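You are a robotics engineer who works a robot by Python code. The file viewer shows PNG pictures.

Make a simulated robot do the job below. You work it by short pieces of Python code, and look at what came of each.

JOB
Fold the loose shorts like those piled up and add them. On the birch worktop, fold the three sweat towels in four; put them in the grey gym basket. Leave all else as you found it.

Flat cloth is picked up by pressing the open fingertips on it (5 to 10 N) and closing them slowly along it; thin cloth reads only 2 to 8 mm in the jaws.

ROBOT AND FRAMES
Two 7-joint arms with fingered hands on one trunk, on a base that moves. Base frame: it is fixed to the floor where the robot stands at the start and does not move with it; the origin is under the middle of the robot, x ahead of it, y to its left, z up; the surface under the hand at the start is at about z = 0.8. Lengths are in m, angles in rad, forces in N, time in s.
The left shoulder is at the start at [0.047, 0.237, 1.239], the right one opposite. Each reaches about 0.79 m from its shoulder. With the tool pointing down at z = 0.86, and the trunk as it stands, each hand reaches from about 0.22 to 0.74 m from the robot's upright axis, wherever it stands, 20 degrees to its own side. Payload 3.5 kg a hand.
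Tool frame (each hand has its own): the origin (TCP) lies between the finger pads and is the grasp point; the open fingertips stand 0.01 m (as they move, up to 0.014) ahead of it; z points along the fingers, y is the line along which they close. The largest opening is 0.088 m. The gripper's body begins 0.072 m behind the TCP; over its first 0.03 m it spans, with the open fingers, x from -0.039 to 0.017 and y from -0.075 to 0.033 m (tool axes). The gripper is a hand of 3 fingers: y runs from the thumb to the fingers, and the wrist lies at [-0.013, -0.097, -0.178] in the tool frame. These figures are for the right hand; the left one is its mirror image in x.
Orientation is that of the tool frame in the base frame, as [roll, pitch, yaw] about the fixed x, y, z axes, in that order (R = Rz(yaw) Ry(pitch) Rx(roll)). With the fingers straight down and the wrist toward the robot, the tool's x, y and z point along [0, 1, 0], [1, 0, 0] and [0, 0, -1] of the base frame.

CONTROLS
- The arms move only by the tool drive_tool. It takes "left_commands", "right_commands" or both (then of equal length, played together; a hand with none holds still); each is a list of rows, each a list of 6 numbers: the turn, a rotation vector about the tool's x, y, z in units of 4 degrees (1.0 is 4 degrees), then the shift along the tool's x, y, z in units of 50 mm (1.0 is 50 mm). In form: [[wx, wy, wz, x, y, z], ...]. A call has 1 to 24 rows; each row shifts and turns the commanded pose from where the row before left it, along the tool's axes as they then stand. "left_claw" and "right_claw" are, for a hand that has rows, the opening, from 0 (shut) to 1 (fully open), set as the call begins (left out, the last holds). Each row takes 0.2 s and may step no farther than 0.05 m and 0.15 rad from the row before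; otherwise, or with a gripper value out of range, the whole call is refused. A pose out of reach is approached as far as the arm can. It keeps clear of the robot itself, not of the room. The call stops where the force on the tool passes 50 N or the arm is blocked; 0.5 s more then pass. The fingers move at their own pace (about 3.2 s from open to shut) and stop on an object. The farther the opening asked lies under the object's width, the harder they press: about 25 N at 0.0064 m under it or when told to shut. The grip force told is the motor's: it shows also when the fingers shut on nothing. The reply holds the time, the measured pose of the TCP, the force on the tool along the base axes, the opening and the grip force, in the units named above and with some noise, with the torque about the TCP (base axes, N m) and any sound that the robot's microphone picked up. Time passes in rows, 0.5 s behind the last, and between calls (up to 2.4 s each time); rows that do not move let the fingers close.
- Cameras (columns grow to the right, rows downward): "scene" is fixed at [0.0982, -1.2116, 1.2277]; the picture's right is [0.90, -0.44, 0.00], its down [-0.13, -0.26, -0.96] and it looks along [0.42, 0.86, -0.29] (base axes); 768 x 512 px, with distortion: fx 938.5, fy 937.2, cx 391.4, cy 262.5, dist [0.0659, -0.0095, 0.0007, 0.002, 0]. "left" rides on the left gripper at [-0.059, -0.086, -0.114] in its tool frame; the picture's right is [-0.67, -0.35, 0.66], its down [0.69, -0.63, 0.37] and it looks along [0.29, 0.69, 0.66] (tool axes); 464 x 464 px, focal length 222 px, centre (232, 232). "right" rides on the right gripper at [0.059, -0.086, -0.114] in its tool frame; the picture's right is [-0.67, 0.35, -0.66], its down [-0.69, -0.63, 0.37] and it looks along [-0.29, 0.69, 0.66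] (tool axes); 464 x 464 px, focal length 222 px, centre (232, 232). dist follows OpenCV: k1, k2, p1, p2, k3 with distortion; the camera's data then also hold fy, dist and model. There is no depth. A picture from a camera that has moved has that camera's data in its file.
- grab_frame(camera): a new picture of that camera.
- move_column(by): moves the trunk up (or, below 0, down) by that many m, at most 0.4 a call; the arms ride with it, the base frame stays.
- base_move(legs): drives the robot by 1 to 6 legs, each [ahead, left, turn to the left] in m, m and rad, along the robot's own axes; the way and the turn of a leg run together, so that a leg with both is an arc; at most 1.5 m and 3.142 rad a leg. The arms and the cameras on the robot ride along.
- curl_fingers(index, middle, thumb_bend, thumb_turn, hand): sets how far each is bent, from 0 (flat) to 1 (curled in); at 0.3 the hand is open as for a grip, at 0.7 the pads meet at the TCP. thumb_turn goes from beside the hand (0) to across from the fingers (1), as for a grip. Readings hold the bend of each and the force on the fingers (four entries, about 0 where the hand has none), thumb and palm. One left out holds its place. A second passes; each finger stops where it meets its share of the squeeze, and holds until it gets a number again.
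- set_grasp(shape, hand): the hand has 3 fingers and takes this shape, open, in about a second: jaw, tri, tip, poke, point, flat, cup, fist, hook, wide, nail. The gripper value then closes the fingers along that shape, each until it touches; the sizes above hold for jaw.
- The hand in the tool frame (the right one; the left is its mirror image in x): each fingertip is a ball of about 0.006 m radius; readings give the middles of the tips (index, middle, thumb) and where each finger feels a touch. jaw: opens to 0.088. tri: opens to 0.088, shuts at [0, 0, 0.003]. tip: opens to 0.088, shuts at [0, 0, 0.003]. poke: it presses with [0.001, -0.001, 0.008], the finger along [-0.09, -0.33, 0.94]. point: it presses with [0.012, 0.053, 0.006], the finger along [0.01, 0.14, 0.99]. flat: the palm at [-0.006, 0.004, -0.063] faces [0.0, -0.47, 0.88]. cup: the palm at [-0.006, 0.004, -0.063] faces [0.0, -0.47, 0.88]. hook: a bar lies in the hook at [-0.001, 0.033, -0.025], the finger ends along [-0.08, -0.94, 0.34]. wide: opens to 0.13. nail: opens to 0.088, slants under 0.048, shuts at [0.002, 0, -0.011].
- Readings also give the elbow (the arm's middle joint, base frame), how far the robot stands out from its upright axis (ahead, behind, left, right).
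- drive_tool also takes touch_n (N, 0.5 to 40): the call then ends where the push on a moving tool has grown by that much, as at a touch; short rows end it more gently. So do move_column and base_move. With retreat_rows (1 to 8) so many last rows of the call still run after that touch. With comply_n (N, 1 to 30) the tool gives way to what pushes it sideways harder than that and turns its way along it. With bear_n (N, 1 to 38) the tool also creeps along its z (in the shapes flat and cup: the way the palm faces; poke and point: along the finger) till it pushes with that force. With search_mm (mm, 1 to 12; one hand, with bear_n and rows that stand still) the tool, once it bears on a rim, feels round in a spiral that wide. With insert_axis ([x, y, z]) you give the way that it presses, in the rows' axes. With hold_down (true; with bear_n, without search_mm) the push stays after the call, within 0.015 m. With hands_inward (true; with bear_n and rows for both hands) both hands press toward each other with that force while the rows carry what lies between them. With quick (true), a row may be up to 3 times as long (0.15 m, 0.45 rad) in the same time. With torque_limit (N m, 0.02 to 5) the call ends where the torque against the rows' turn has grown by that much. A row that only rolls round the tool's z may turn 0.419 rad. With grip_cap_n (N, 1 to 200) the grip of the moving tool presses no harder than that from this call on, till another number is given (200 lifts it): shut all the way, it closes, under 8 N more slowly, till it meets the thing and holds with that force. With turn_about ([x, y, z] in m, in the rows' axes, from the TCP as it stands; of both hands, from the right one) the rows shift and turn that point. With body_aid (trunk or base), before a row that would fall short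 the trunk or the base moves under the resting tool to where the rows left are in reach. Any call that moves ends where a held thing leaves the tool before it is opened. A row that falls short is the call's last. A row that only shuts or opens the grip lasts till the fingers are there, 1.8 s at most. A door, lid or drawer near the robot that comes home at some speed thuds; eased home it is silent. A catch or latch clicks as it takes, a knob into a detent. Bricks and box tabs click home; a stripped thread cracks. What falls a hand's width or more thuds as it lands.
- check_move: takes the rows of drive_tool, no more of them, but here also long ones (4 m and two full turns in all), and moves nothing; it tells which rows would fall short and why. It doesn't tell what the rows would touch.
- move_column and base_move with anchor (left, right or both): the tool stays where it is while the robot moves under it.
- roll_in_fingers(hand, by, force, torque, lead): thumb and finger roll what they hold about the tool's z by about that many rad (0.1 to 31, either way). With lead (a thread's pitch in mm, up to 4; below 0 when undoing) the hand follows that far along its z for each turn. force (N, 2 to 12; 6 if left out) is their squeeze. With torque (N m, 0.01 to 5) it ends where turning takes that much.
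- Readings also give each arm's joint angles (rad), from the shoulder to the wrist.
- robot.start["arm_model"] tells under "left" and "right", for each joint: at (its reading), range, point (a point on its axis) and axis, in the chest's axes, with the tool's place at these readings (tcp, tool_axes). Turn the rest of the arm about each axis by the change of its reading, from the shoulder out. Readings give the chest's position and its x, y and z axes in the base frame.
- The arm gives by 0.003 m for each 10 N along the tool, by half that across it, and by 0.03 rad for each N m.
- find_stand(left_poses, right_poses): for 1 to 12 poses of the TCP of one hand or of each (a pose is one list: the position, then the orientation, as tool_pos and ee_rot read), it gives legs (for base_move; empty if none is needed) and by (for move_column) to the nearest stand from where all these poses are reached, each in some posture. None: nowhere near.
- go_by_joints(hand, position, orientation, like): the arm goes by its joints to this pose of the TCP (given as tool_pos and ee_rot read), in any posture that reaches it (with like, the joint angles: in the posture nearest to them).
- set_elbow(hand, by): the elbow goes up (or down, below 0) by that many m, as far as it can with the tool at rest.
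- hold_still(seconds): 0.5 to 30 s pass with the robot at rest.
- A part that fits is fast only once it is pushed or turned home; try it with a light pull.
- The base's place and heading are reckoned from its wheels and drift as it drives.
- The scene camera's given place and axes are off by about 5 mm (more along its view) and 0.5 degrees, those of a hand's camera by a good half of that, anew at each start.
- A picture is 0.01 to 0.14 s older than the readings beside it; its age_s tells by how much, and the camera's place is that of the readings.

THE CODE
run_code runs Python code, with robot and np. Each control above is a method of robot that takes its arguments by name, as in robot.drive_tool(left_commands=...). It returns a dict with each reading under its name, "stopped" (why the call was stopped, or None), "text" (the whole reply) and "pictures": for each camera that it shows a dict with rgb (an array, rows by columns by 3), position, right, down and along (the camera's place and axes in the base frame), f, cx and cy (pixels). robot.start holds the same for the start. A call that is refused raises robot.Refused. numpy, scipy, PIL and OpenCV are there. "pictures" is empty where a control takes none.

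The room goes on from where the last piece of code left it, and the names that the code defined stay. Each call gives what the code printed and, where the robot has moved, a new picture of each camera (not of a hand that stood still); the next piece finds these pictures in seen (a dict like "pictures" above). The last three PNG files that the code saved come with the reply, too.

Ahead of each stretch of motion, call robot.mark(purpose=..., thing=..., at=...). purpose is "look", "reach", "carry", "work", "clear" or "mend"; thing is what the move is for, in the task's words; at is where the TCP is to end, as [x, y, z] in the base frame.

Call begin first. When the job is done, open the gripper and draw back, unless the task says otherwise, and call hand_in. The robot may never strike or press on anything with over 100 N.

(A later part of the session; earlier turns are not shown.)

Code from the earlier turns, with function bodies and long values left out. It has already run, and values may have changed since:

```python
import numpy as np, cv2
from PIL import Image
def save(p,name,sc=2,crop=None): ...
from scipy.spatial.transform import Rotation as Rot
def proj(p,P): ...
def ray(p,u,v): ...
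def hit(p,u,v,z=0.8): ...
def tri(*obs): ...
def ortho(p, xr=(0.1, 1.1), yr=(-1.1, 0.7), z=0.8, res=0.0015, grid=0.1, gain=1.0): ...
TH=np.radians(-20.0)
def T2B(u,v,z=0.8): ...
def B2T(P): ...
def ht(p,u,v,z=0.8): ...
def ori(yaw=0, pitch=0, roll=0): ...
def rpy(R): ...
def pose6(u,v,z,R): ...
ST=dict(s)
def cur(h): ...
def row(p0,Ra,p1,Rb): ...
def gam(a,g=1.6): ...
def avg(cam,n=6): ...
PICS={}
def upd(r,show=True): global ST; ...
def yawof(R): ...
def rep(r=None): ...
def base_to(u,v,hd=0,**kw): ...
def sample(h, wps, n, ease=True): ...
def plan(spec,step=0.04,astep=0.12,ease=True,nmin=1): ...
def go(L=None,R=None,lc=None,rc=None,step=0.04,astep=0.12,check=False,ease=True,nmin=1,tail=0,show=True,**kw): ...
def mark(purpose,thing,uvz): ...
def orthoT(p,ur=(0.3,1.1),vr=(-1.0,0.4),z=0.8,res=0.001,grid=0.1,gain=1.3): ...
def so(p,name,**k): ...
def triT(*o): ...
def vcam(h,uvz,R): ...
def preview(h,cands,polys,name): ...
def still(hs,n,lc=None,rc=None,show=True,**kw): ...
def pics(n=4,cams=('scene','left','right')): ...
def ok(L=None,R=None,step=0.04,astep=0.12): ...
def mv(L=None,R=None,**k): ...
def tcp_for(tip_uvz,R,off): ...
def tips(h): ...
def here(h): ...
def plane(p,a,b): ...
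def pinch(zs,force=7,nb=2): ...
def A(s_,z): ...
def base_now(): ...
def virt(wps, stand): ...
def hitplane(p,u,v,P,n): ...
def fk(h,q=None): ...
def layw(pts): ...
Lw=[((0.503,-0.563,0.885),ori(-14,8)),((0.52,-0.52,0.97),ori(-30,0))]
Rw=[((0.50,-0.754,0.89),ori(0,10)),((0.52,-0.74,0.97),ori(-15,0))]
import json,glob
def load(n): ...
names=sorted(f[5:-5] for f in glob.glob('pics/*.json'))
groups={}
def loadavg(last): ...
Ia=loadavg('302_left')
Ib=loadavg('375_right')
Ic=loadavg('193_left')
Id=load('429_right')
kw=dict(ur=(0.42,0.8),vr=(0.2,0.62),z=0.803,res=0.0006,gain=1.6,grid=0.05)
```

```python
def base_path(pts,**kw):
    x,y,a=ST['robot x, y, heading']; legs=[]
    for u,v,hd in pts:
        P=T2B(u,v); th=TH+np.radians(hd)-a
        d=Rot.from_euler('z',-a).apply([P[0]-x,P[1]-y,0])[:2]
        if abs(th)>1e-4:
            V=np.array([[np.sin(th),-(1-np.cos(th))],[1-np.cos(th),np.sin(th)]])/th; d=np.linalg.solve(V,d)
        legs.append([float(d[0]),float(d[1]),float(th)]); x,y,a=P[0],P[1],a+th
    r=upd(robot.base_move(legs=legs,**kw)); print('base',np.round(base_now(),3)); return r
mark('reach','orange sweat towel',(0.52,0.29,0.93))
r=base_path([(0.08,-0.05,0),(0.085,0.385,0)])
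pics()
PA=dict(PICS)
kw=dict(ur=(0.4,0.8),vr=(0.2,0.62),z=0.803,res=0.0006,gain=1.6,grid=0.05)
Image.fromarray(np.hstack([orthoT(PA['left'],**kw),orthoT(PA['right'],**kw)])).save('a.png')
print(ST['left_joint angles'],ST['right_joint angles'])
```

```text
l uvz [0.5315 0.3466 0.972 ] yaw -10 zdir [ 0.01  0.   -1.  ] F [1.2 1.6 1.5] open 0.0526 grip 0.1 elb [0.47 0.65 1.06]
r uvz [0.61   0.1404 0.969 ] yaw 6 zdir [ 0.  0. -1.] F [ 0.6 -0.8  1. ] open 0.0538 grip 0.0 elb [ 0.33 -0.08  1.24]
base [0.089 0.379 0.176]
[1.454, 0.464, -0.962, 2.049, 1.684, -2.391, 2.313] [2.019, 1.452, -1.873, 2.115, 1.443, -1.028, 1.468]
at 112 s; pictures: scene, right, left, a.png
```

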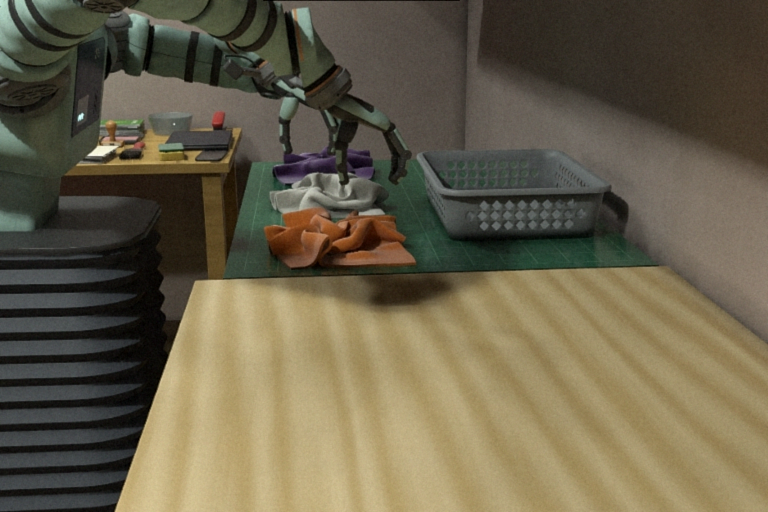

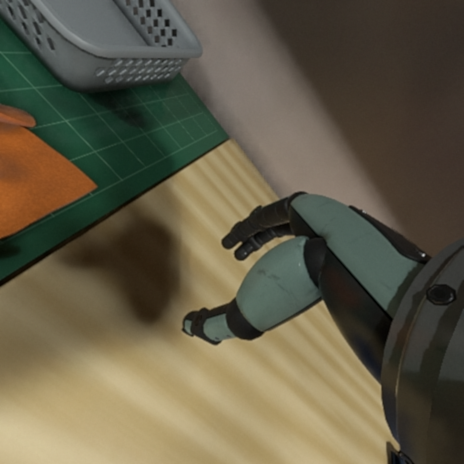

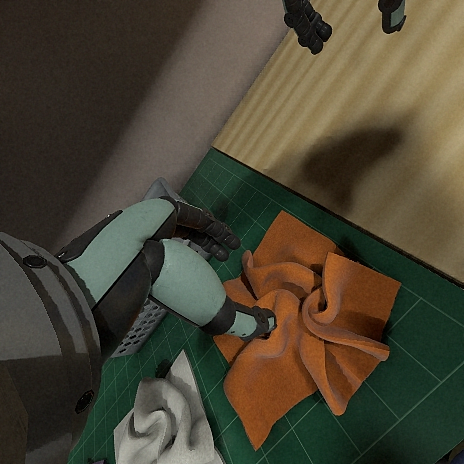

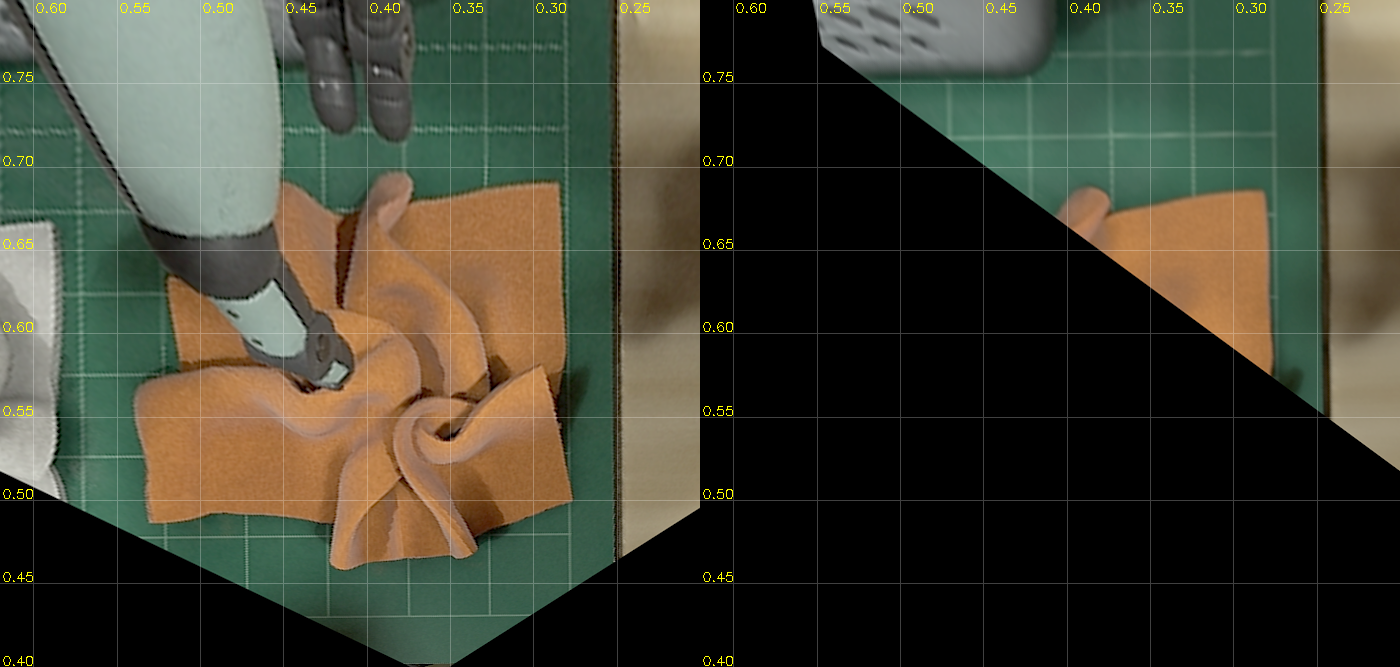

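```python
Sx,Lx,Rx=PA['scene'],PA['left'],PA['right']
print('far right L/R',triT((Lx,281.5,209.5),(Rx,97,187)),'S',ht(Sx,415.5,262,0.804),'old',ht(Ia,242,269,0.804))
print('near right',ht(Lx,401,283,0.804),ht(Sx,291,268,0.804))
print('mat far right corner',triT((Lx,212,148),(Rx,229,139)))
save(gam(Sx['rgb'],1.4),'a.png',7,(255,165,425,280))
save(gam(Lx['rgb'],1.8),'b.png',4,(200,190,420,464))
for z in (0.804,0.82,0.83,0.84): print(z,ht(Lx,257,451,z),ht(Sx,283,214,z),ht(Sx,284,226,z))
```

```text
far right L/R (array([0.6878, 0.2837, 0.8019]), [0.0029, 0.0029]) S [0.69  0.297 0.804] old [0.698 0.274 0.804]
near right [0.499 0.277 0.804] [0.495 0.285 0.804]
mat far right corner (array([1.0742, 0.2523, 0.7831]), [0.0015, 0.0015])
0.804 [0.485 0.527 0.804] [0.48  0.638 0.804] [0.483 0.546 0.804]
0.82 [0.482 0.515 0.82 ] [0.481 0.572 0.82 ] [0.484 0.484 0.82 ]
0.83 [0.481 0.507 0.83 ] [0.482 0.531 0.83 ] [0.484 0.445 0.83 ]
0.84 [0.479 0.499 0.84 ] [0.483 0.49  0.84 ] [0.485 0.406 0.84 ]
at 112 s; pictures: a.png, b.png
```

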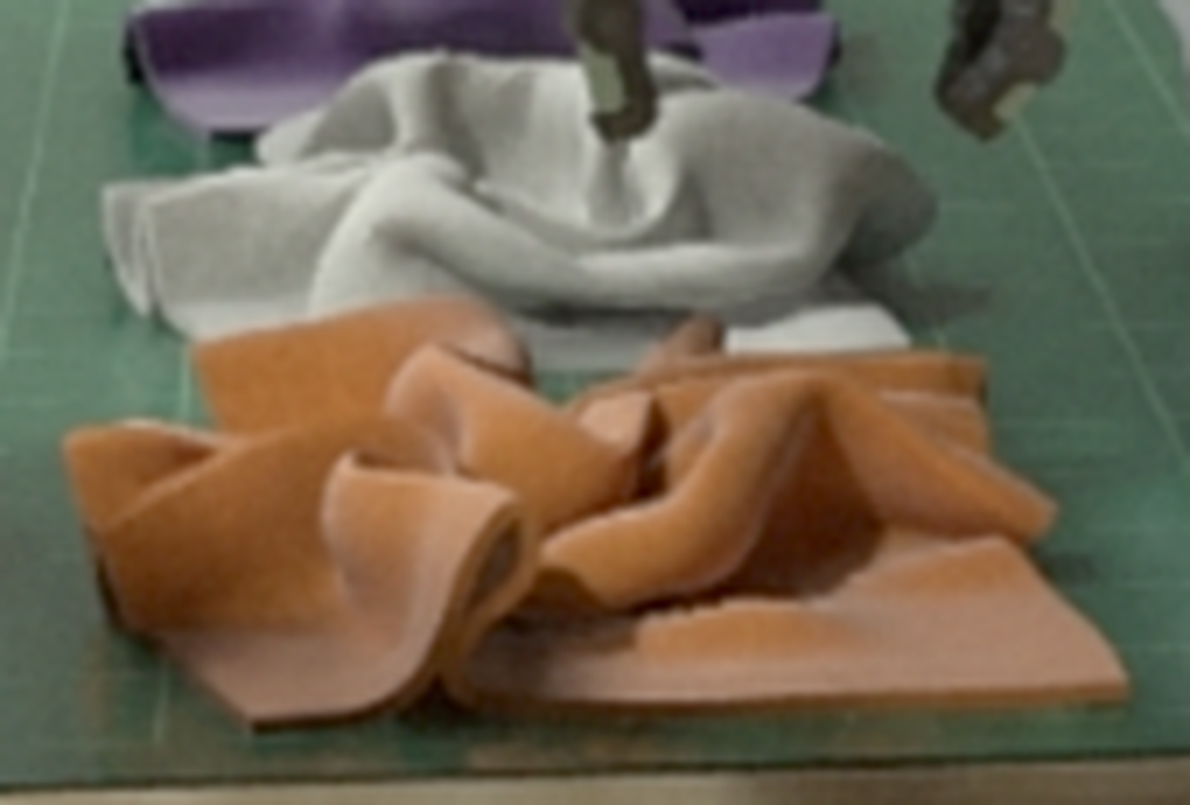

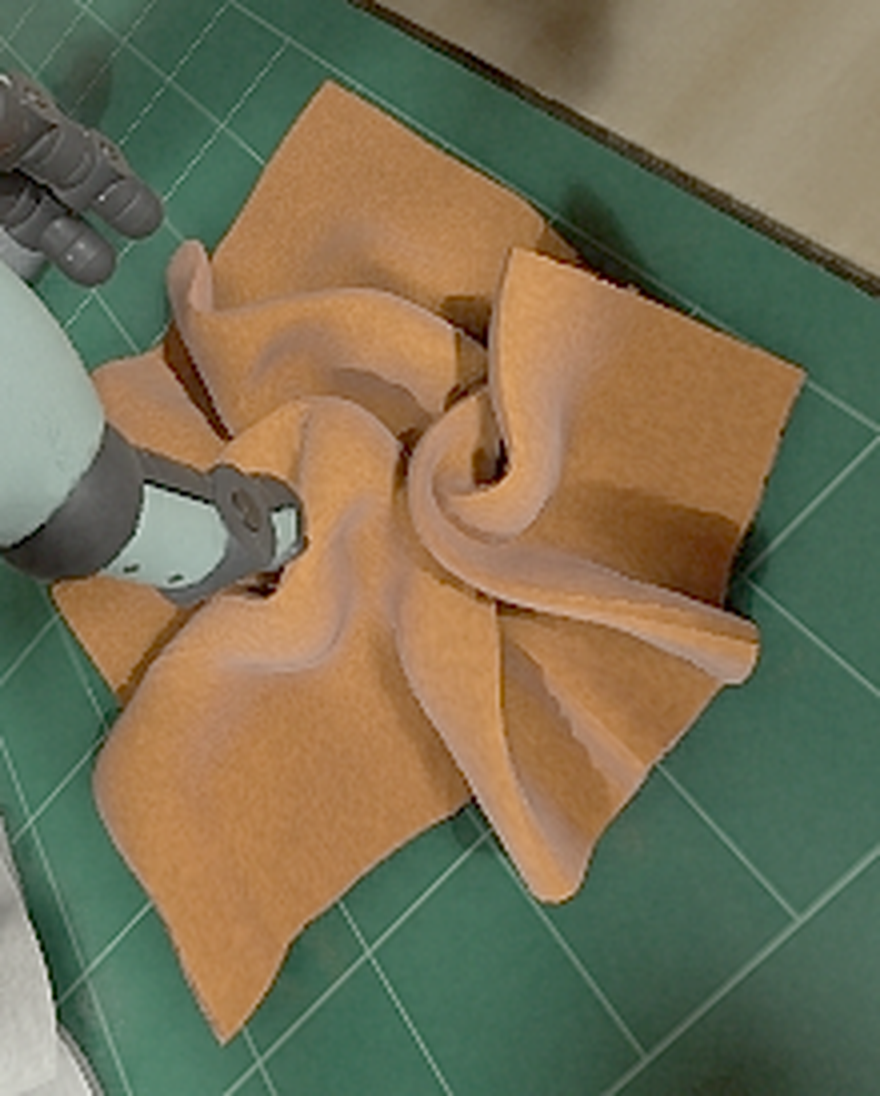

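```python
mark('reach','orange sweat towel',(0.519,0.302,0.815))
r=mv(L=[((0.515,0.46,0.945),ori(-7)),((0.511,0.485,0.875),ori(-4))],R=[((0.54,0.27,0.93),ori(10)),((0.519,0.302,0.865),ori(12))],lc=0.48,rc=0.48)
pics()
kw=dict(ur=(0.4,0.75),vr=(0.22,0.6),z=0.803,res=0.0006,gain=1.6,grid=0.05)
Image.fromarray(np.hstack([orthoT(PICS['left'],**kw),orthoT(PICS['right'],**kw)])).save('a.png')
save(gam(PICS['scene']['rgb'],1.4),'b.png',6,(245,150,425,280))
print(tips('left'),tips('right'))
```

```text
l uvz [0.5121 0.4867 0.8745] yaw -4 zdir [-0. -0. -1.] F [0.6 0.5 0.8] open 0.0418 grip 0.1 elb [0.38 0.78 0.97]
r uvz [0.5194 0.3036 0.8646] yaw 12 zdir [ 0. -0. -1.] F [ 1.6 -0.2  2.5] open 0.0415 grip 0.1 elb [0.44 0.03 1.19]
[[0.5394 0.48   0.8726]
 [0.5397 0.4939 0.8711]
 [0.4848 0.4882 0.8729]] [[0.5448 0.3139 0.8615]
 [0.5471 0.3    0.8616]
 [0.4921 0.2968 0.8616]]
at 114 s; pictures: scene, right, left, a.png, b.png
```

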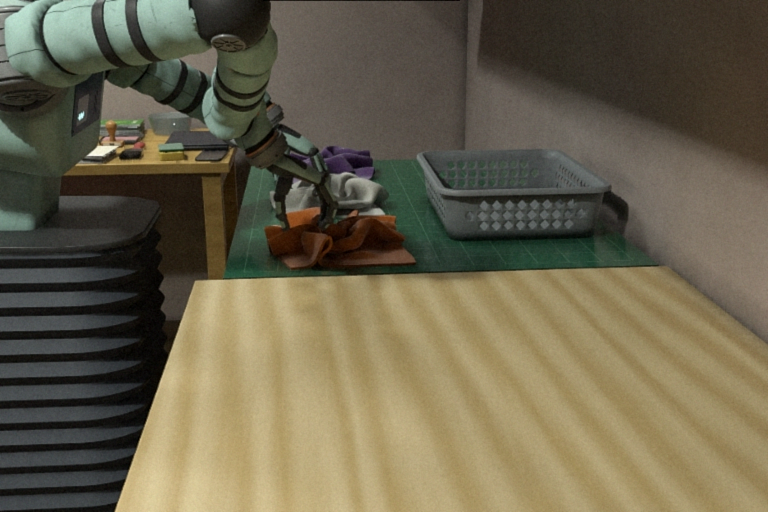

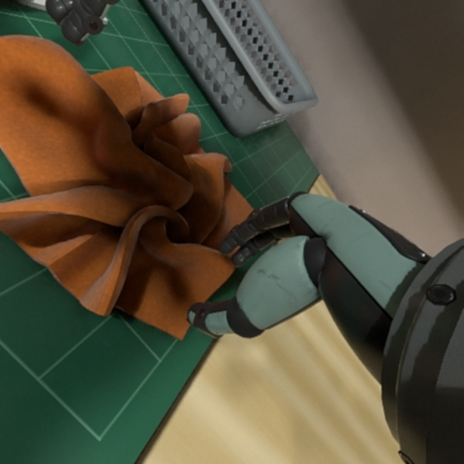

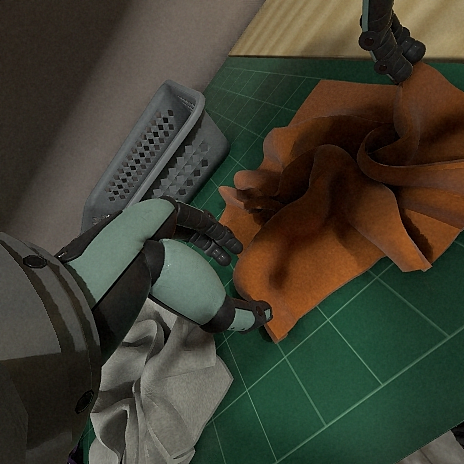

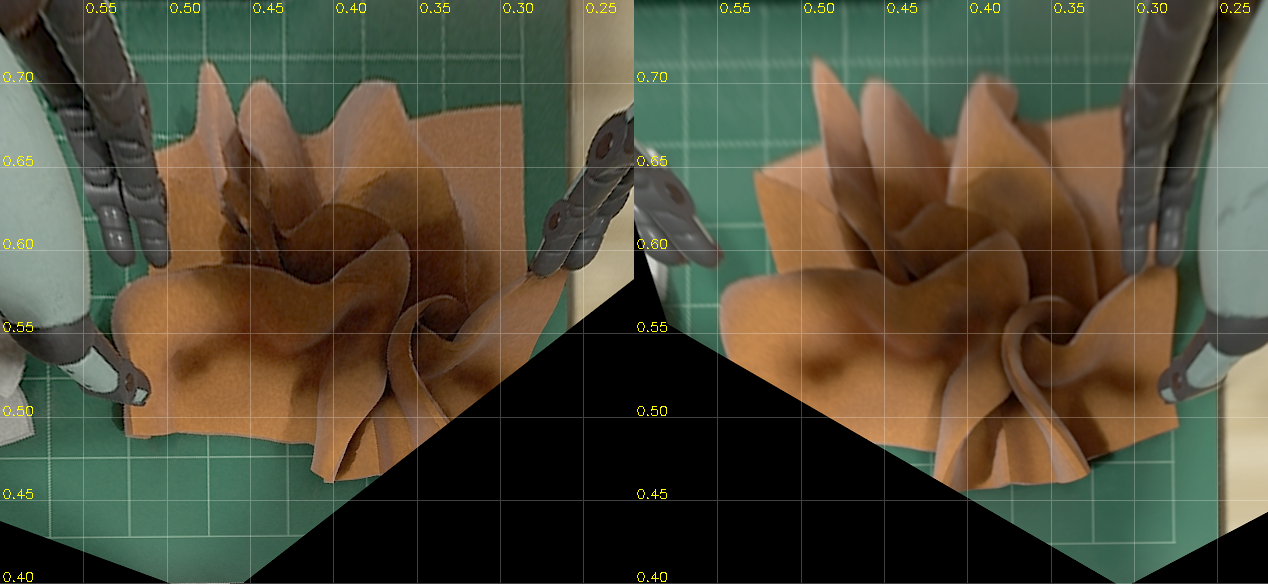

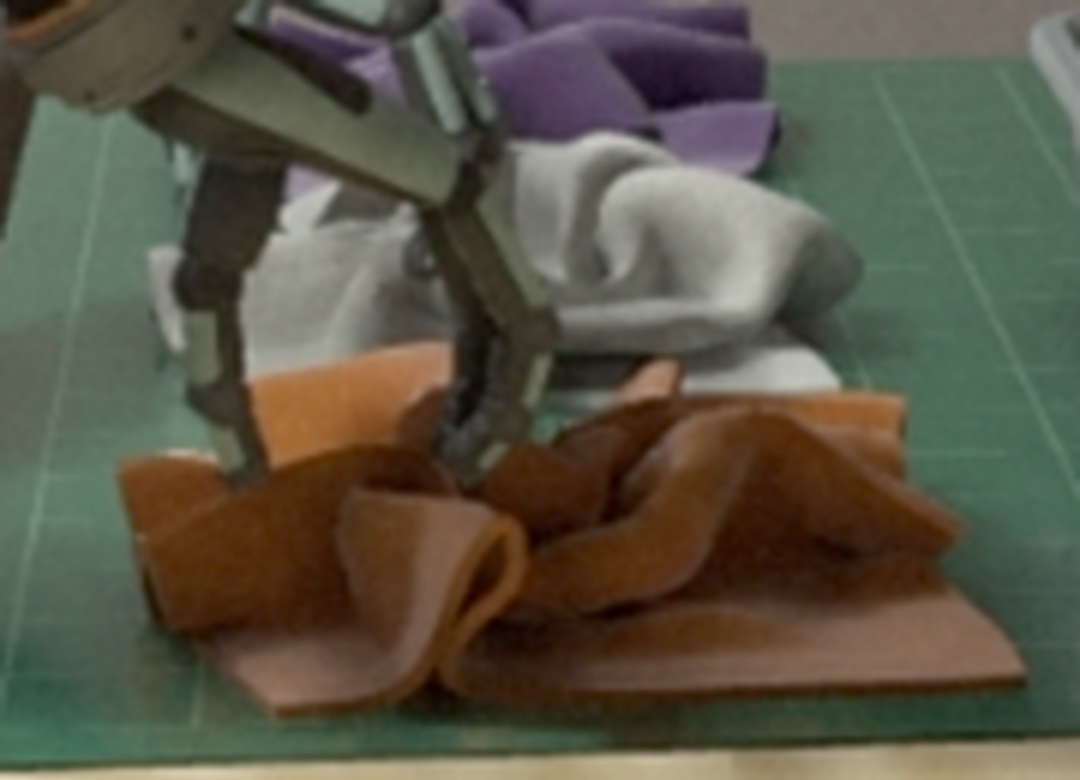

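```python
X,e=triT((PICS['left'],276,343),(PA['left'],257,451)); print('left corner',X,e)
print('right corner',ht(PICS['right'],181,339,0.803))
r=mv(L=[((0.506,X[1]-0.02,0.85),ori(-4,4))],R=[((0.503,0.303,0.84),ori(12,5))],step=0.015)
pinch({'left':(0.506,X[1]-0.017,0.8135),'right':(0.503,0.303,0.8135)})
pics()
save(gam(PICS['left']['rgb'],1.9),'b.png',3,(160,120,464,400))
save(gam(PICS['right']['rgb'],1.7),'c.png',3,(0,120,304,400))
print(ST['left_fingertips'],ST['right_fingertips'])
```

```text
left corner [0.4828 0.5165 0.8177] [0.0002, 0.0002]
right corner [0.494 0.274 0.803]
l uvz [0.5056 0.4969 0.8509] yaw -4 zdir [ 0.07 -0.   -1.  ] F [1.  1.6 1.3] open 0.0418 grip 0.0 elb [0.35 0.79 0.95]
r uvz [0.5032 0.3034 0.84  ] yaw 12 zdir [ 0.08  0.02 -1.  ] F [ 0.2 -0.8  1.3] open 0.0415 grip 0.1 elb [0.45 0.03 1.16]
fz [3.4, 2.7] [np.float64(0.8135), np.float64(0.8137)]
fz [5.7, 4.9] [np.float64(0.8123), np.float64(0.8124)]
l uvz [0.507  0.4999 0.8118] yaw -4 zdir [ 0.08 -0.   -1.  ] F [3.3 1.4 6.7] open 0.0 grip 25.7 elb [0.34 0.8  0.94]
r uvz [0.504  0.3037 0.8123] yaw 12 zdir [ 0.09  0.02 -1.  ] F [3.6 0.6 6.8] open 0.0 grip 24.8 elb [0.45 0.03 1.14]
t 120.6
[[-0.009, 0.0121, 0.0031], [0.0078, 0.0123, 0.0044], [-0.0015, -0.0011, 0.0021]] [[0.0052, 0.0059, 0.0038], [-0.0091, 0.0063, 0.0009], [0.0001, -0.0054, 0.0027]]
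at 121 s; pictures: scene, right, left, b.png, c.png
```

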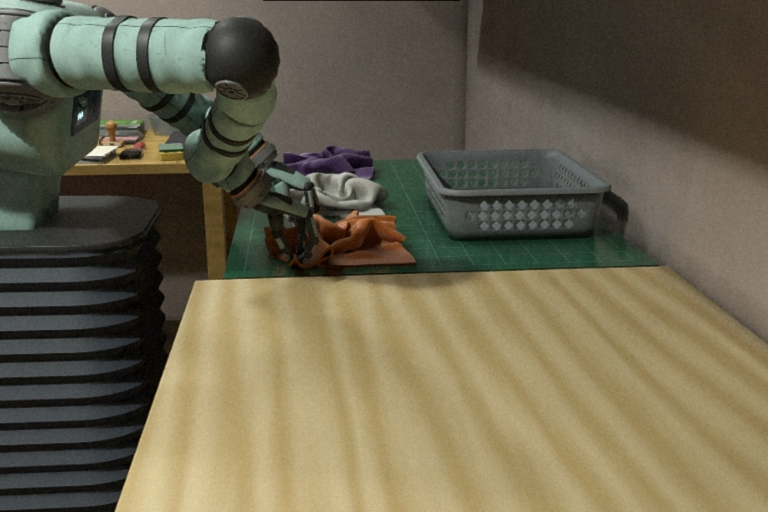

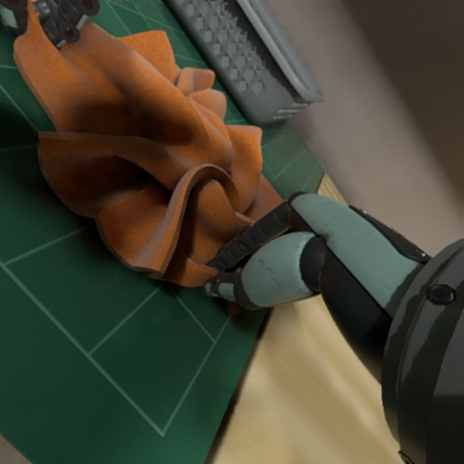

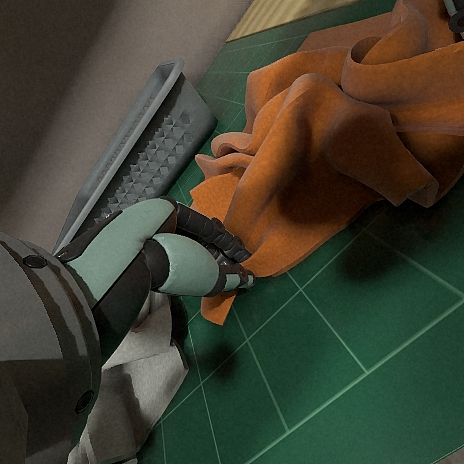

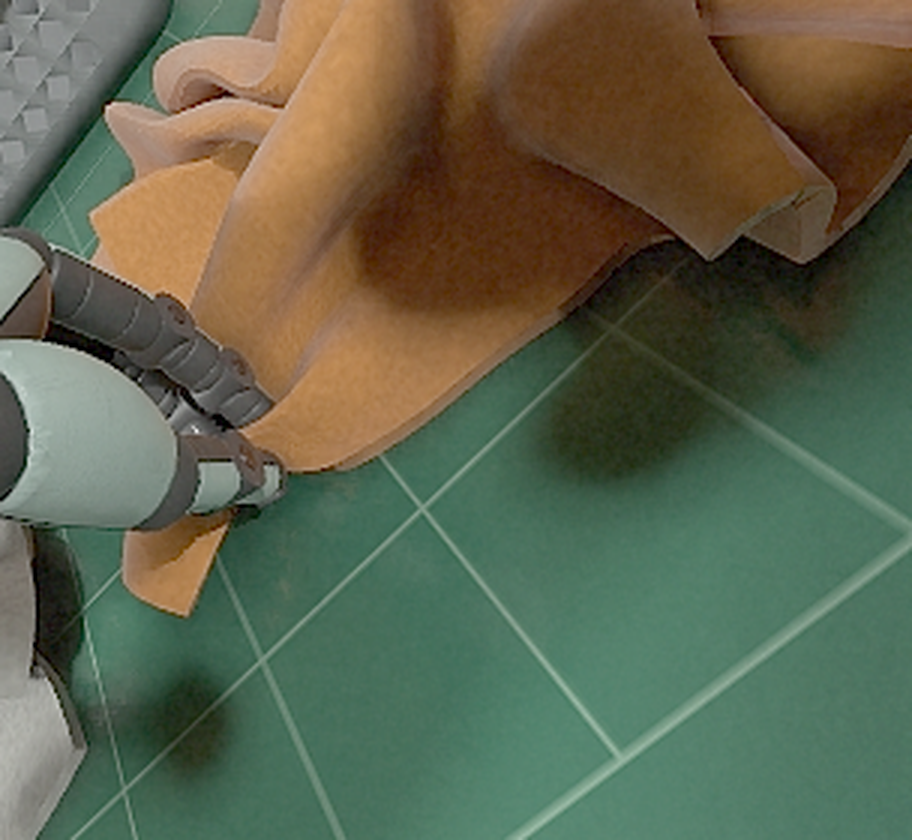

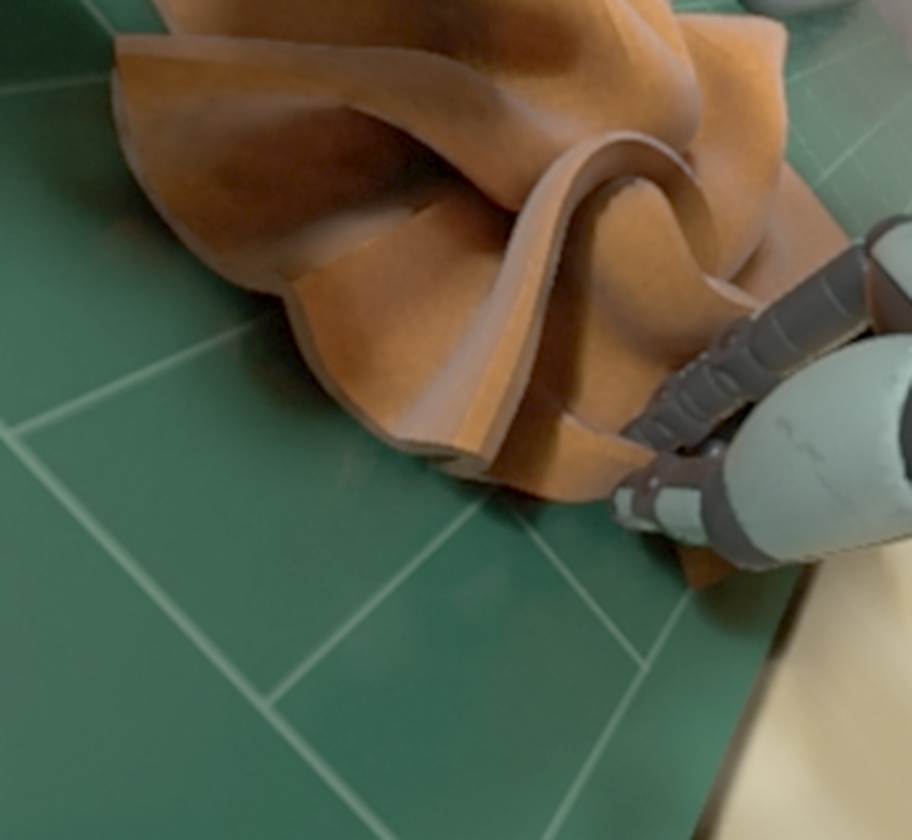

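```python
mark('carry','orange sweat towel',(0.55,0.17,1.05))
r=mv(L=[((0.508,0.497,0.86),ori(-3,3)),((0.53,0.485,0.97),ori(0)),((0.55,0.475,1.06),ori(0))],R=[((0.505,0.285,0.86),ori(10,3)),((0.53,0.21,0.97),ori(3)),((0.55,0.175,1.06),ori(0))],step=0.03)
pics()
save(gam(PICS['scene']['rgb'],1.4),'b.png',4,(200,50,450,300))
```

```text
l uvz [0.5498 0.4747 1.0574] yaw 0 zdir [-0. -0. -1.] F [0.9 1.1 1.6] open 0.0 grip 24.2 elb [0.44 0.76 1.14]
r uvz [0.5496 0.1739 1.0573] yaw 0 zdir [-0.  0. -1.] F [ 1.7 -1.   1. ] open 0.0 grip 24.8 elb [ 0.3  -0.08  1.27]
at 124 s; pictures: scene, right, left, b.png
```

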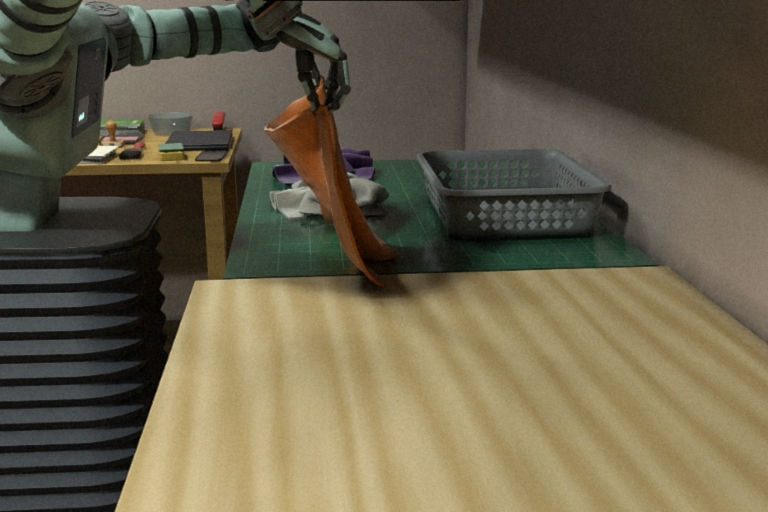

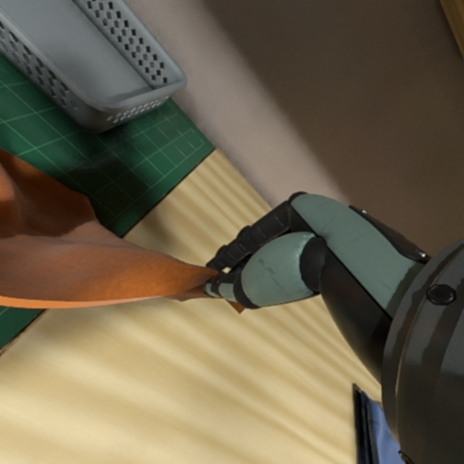

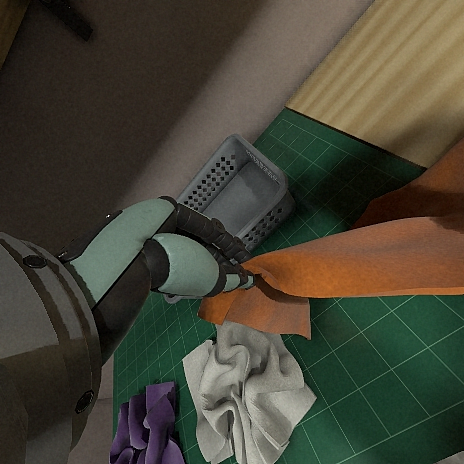

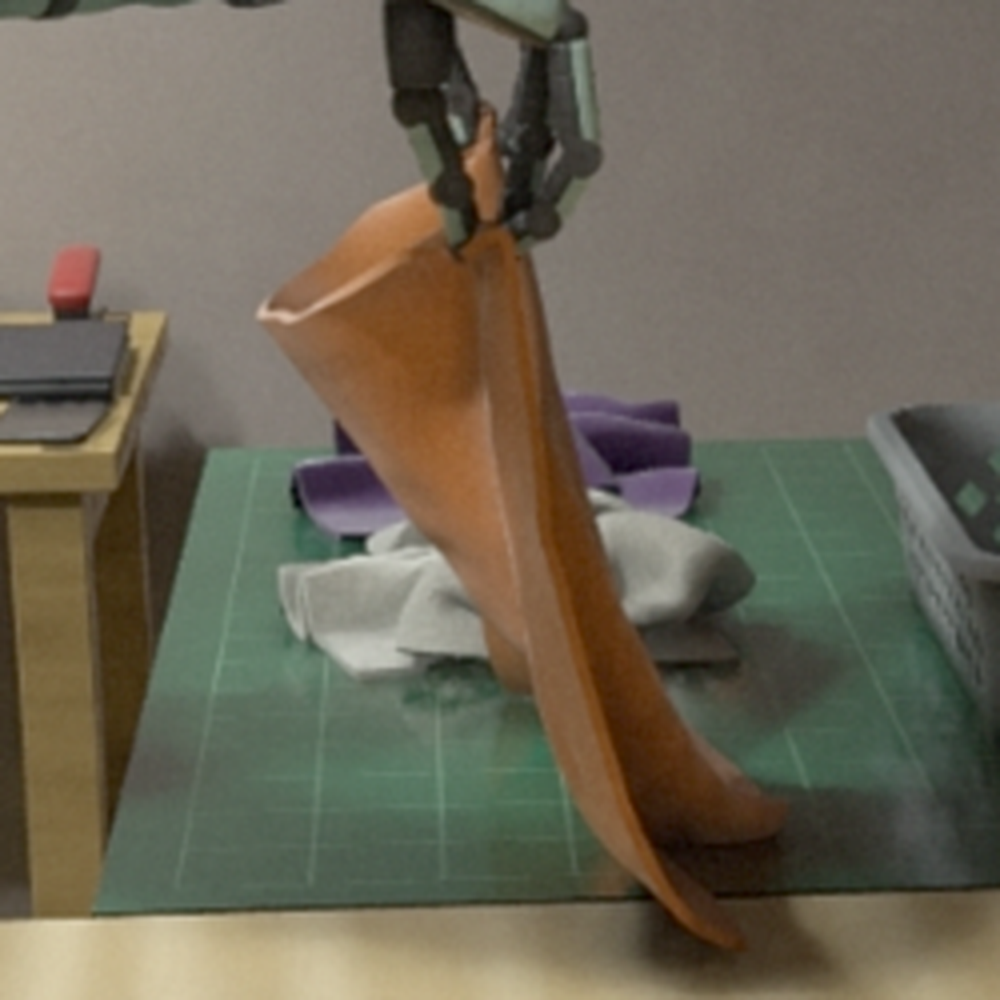

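```python
mark('carry','orange sweat towel',(0.57,0.12,1.12))
r=mv(L=[((0.57,0.47,1.12),ori(0))],R=[((0.57,0.12,1.12),ori(0))],step=0.025)
pics()
save(gam(PICS['scene']['rgb'],1.4),'b.png',3.5,(200,0,450,300))
Sx,Lx,Rx=PICS['scene'],PICS['left'],PICS['right']
```

```text
l uvz [0.5693 0.4703 1.1198] yaw 0 zdir [-0. -0. -1.] F [-0.8  0.7 -1.1] open 0.0 grip 24.6 elb [0.44 0.74 1.18]
r uvz [0.5697 0.1209 1.1205] yaw -0 zdir [ 0. -0. -1.] F [-0.7 -0.3  0.3] open 0.0 grip 25.7 elb [ 0.27 -0.1   1.27]
at 126 s; pictures: scene, right, left, b.png
```

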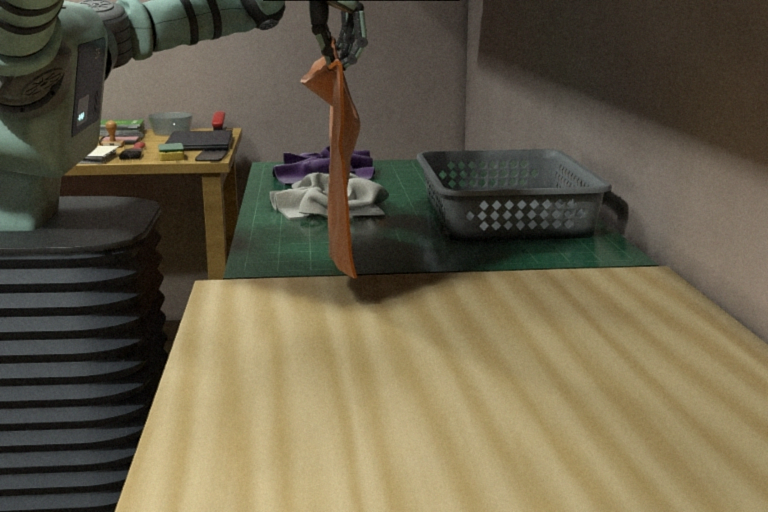

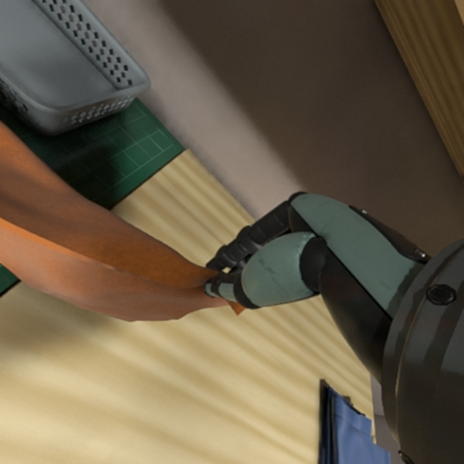

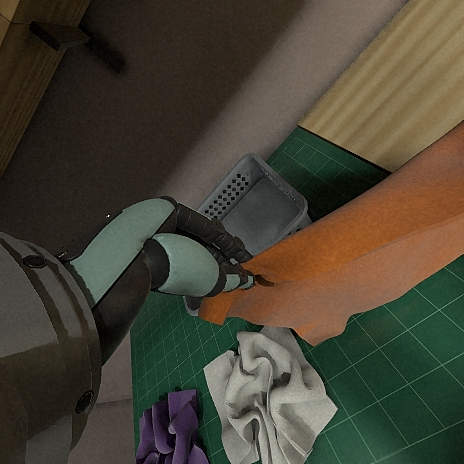

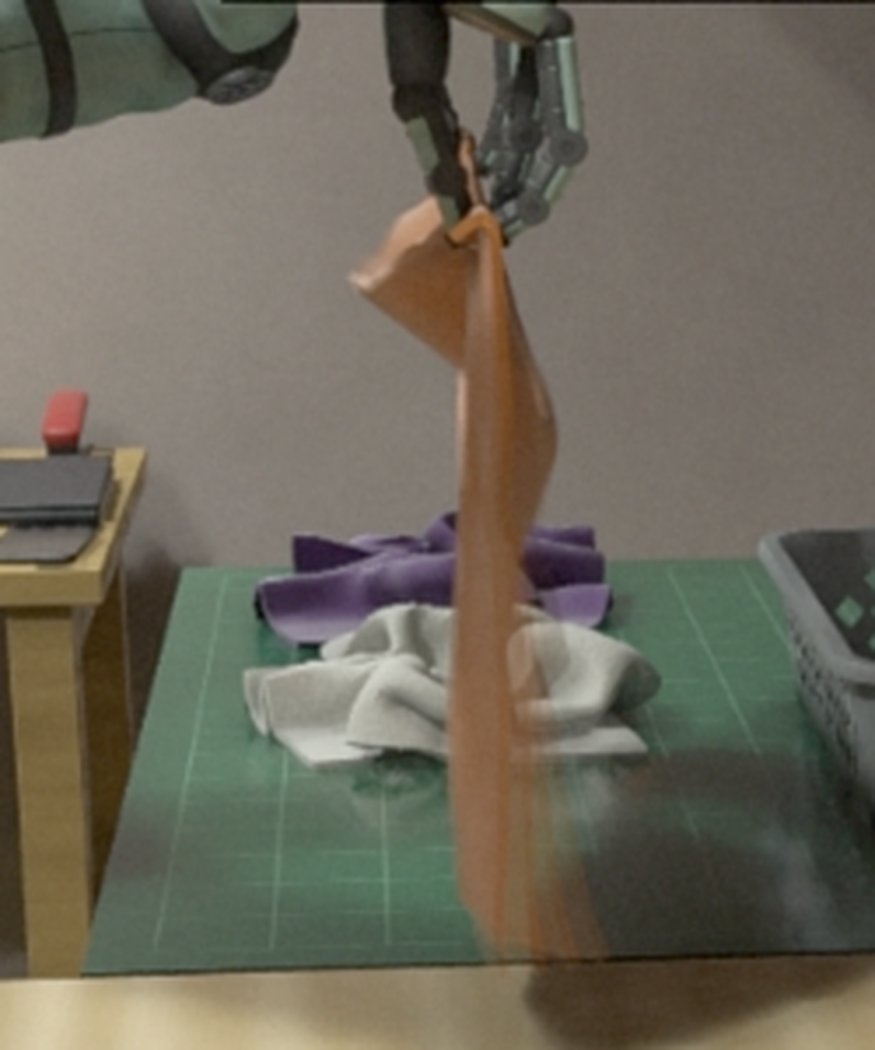

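```python
mark('carry','orange sweat towel',(0.49,-0.21,0.925))
r=base_path([(0.10,0.0,0)])
def both(pts,vc,w,Rl=None,Rr=None,sk=0):
    Rl=ori(0) if Rl is None else Rl; Rr=Rl if Rr is None else Rr
    return dict(L=[((u+sk,vc+w/2,z),Rl) for u,z in pts],R=[((u-sk,vc-w/2,z),Rr) for u,z in pts])
r=mv(**both([(0.735,1.11)],-0.03,0.364),step=0.025)
r=mv(**both([(0.70,1.07),(0.60,0.99),(0.49,0.925)],-0.03,0.364),step=0.025)
pics(3)
save(gam(PICS['scene']['rgb'],1.4),'a.png',3,(180,120,560,460))
kw=dict(ur=(0.4,0.85),vr=(-0.32,0.25),z=0.803,res=0.0008,gain=1.6,grid=0.05)
Image.fromarray(np.hstack([orthoT(PICS['left'],**kw),orthoT(PICS['right'],**kw)])).save('b.png')
```

```text
l uvz [0.5776 0.0828 1.1198] yaw -0 zdir [-0.    0.01 -1.  ] F [0.7 0.7 1.3] open 0.0 grip 24.8 elb [0.45 0.36 1.18]
r uvz [ 0.5743 -0.2666  1.1194] yaw -1 zdir [ 0. -0. -1.] F [ 1.9 -0.7 -0.5] open 0.0 grip 25.1 elb [ 0.28 -0.48  1.27]
base [ 0.095  0.003 -0.283]
l uvz [0.7348 0.1532 1.1102] yaw 0 zdir [-0.  0. -1.] F [-0.8  0.7  1.5] open 0.0 grip 24.9 elb [0.47 0.32 1.11]
r uvz [ 0.7356 -0.2108  1.1103] yaw -0 zdir [ 0.   -0.01 -1.  ] F [2.2 0.4 1.8] open 0.0 grip 25.1 elb [ 0.4  -0.39  1.27]
CHECK: left hand would fall short: row 14 (row 14: joint 4 at its end (1 is at the shoulder); short by 0.011 m and 0.0 rad; another posture of the arm reaches the last pose; with body_aid the robot looks for a place from which the rows are in reach) | right hand would fall short: row 14 (row 14: joint 3, 4 at its end (1 is at the shoulder); short by 0.012 m and 0.035 rad; another posture of the arm reaches the last pose; with body_aid the robot looks for a place from which the rows are in reach)
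Traceback (most recent call last):
  File "code60", line 8, in <module>
    r=mv(**both([(0.70,1.07),(0.60,0.99),(0.49,0.925)],-0.03,0.364),step=0.025)
  File "code19", line 23, in mv
    if not ok(L,R,k.get('step',0.04),k.get('astep',0.12)): raise RuntimeError('not in reach; nothing moved')
                                                           ^^^^^^^^^^^^^^^^^^^^^^^^^^^^^^^^^^^^^^^^^^^^^^^^^
RuntimeError: not in reach; nothing moved
at 132 s; pictures: scene, right, left
```

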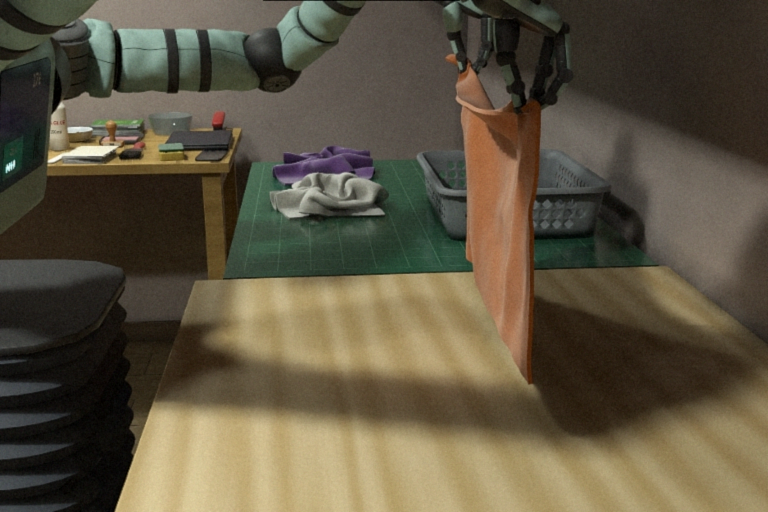

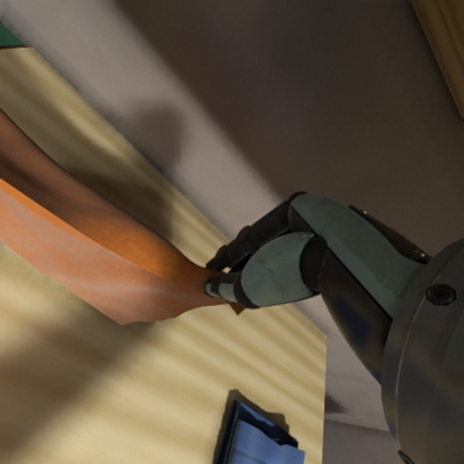

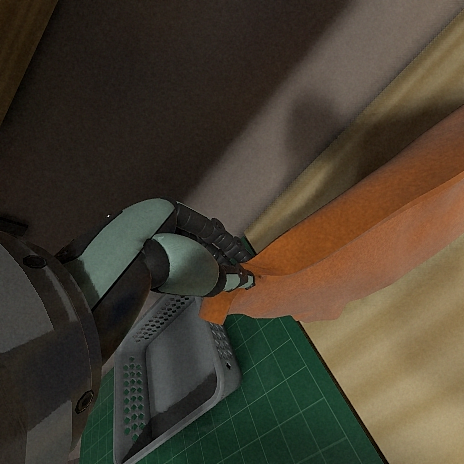

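```python
pics(2,('scene',)); Sx=PICS['scene']
for q in [(531,383),(468,259),(447,58),(539,104)]: print(q,hitplane(Sx,*q,(0.735,0,0),np.array([1.,0,0])))
def both3(pts,vc,w,sk=0):
    return dict(L=[((u+sk,vc+w/2,z),ori(0,p)) for u,z,p in pts],R=[((u-sk,vc-w/2,z),ori(0,p)) for u,z,p in pts])
W=0.371
mark('work','orange sweat towel',(0.50,-0.03-W/2,0.925))
r=mv(**both3([(0.70,1.07,0),(0.605,0.99,-4),(0.50,0.925,-10)],-0.03,W),step=0.025)
pics(3)
save(gam(PICS['scene']['rgb'],1.4),'a.png',3,(180,120,560,460))
kw=dict(ur=(0.4,0.85),vr=(-0.32,0.25),z=0.803,res=0.0008,gain=1.6,grid=0.05)
Image.fromarray(np.hstack([orthoT(PICS['left'],**kw),orthoT(PICS['right'],**kw)])).save('b.png')
```

```text
(531, 383) [ 0.735 -0.255  0.841]
(468, 259) [0.735 0.096 0.867]
(447, 58) [0.735 0.303 1.117]
(539, 104) [ 0.735 -0.238  1.117]
l uvz [0.5002 0.1547 0.9246] yaw -0 zdir [-0.17 -0.   -0.99] F [ 0.5 -1.   0.2] open 0.0 grip 24.9 elb [0.39 0.44 1.02]
r uvz [ 0.4988 -0.2152  0.9263] yaw 0 zdir [-0.18  0.   -0.98] F [ 1.3  0.3 -0.3] open 0.0 grip 25.1 elb [ 0.33 -0.47  1.24]
at 138 s; pictures: scene, right, left, a.png, b.png
```

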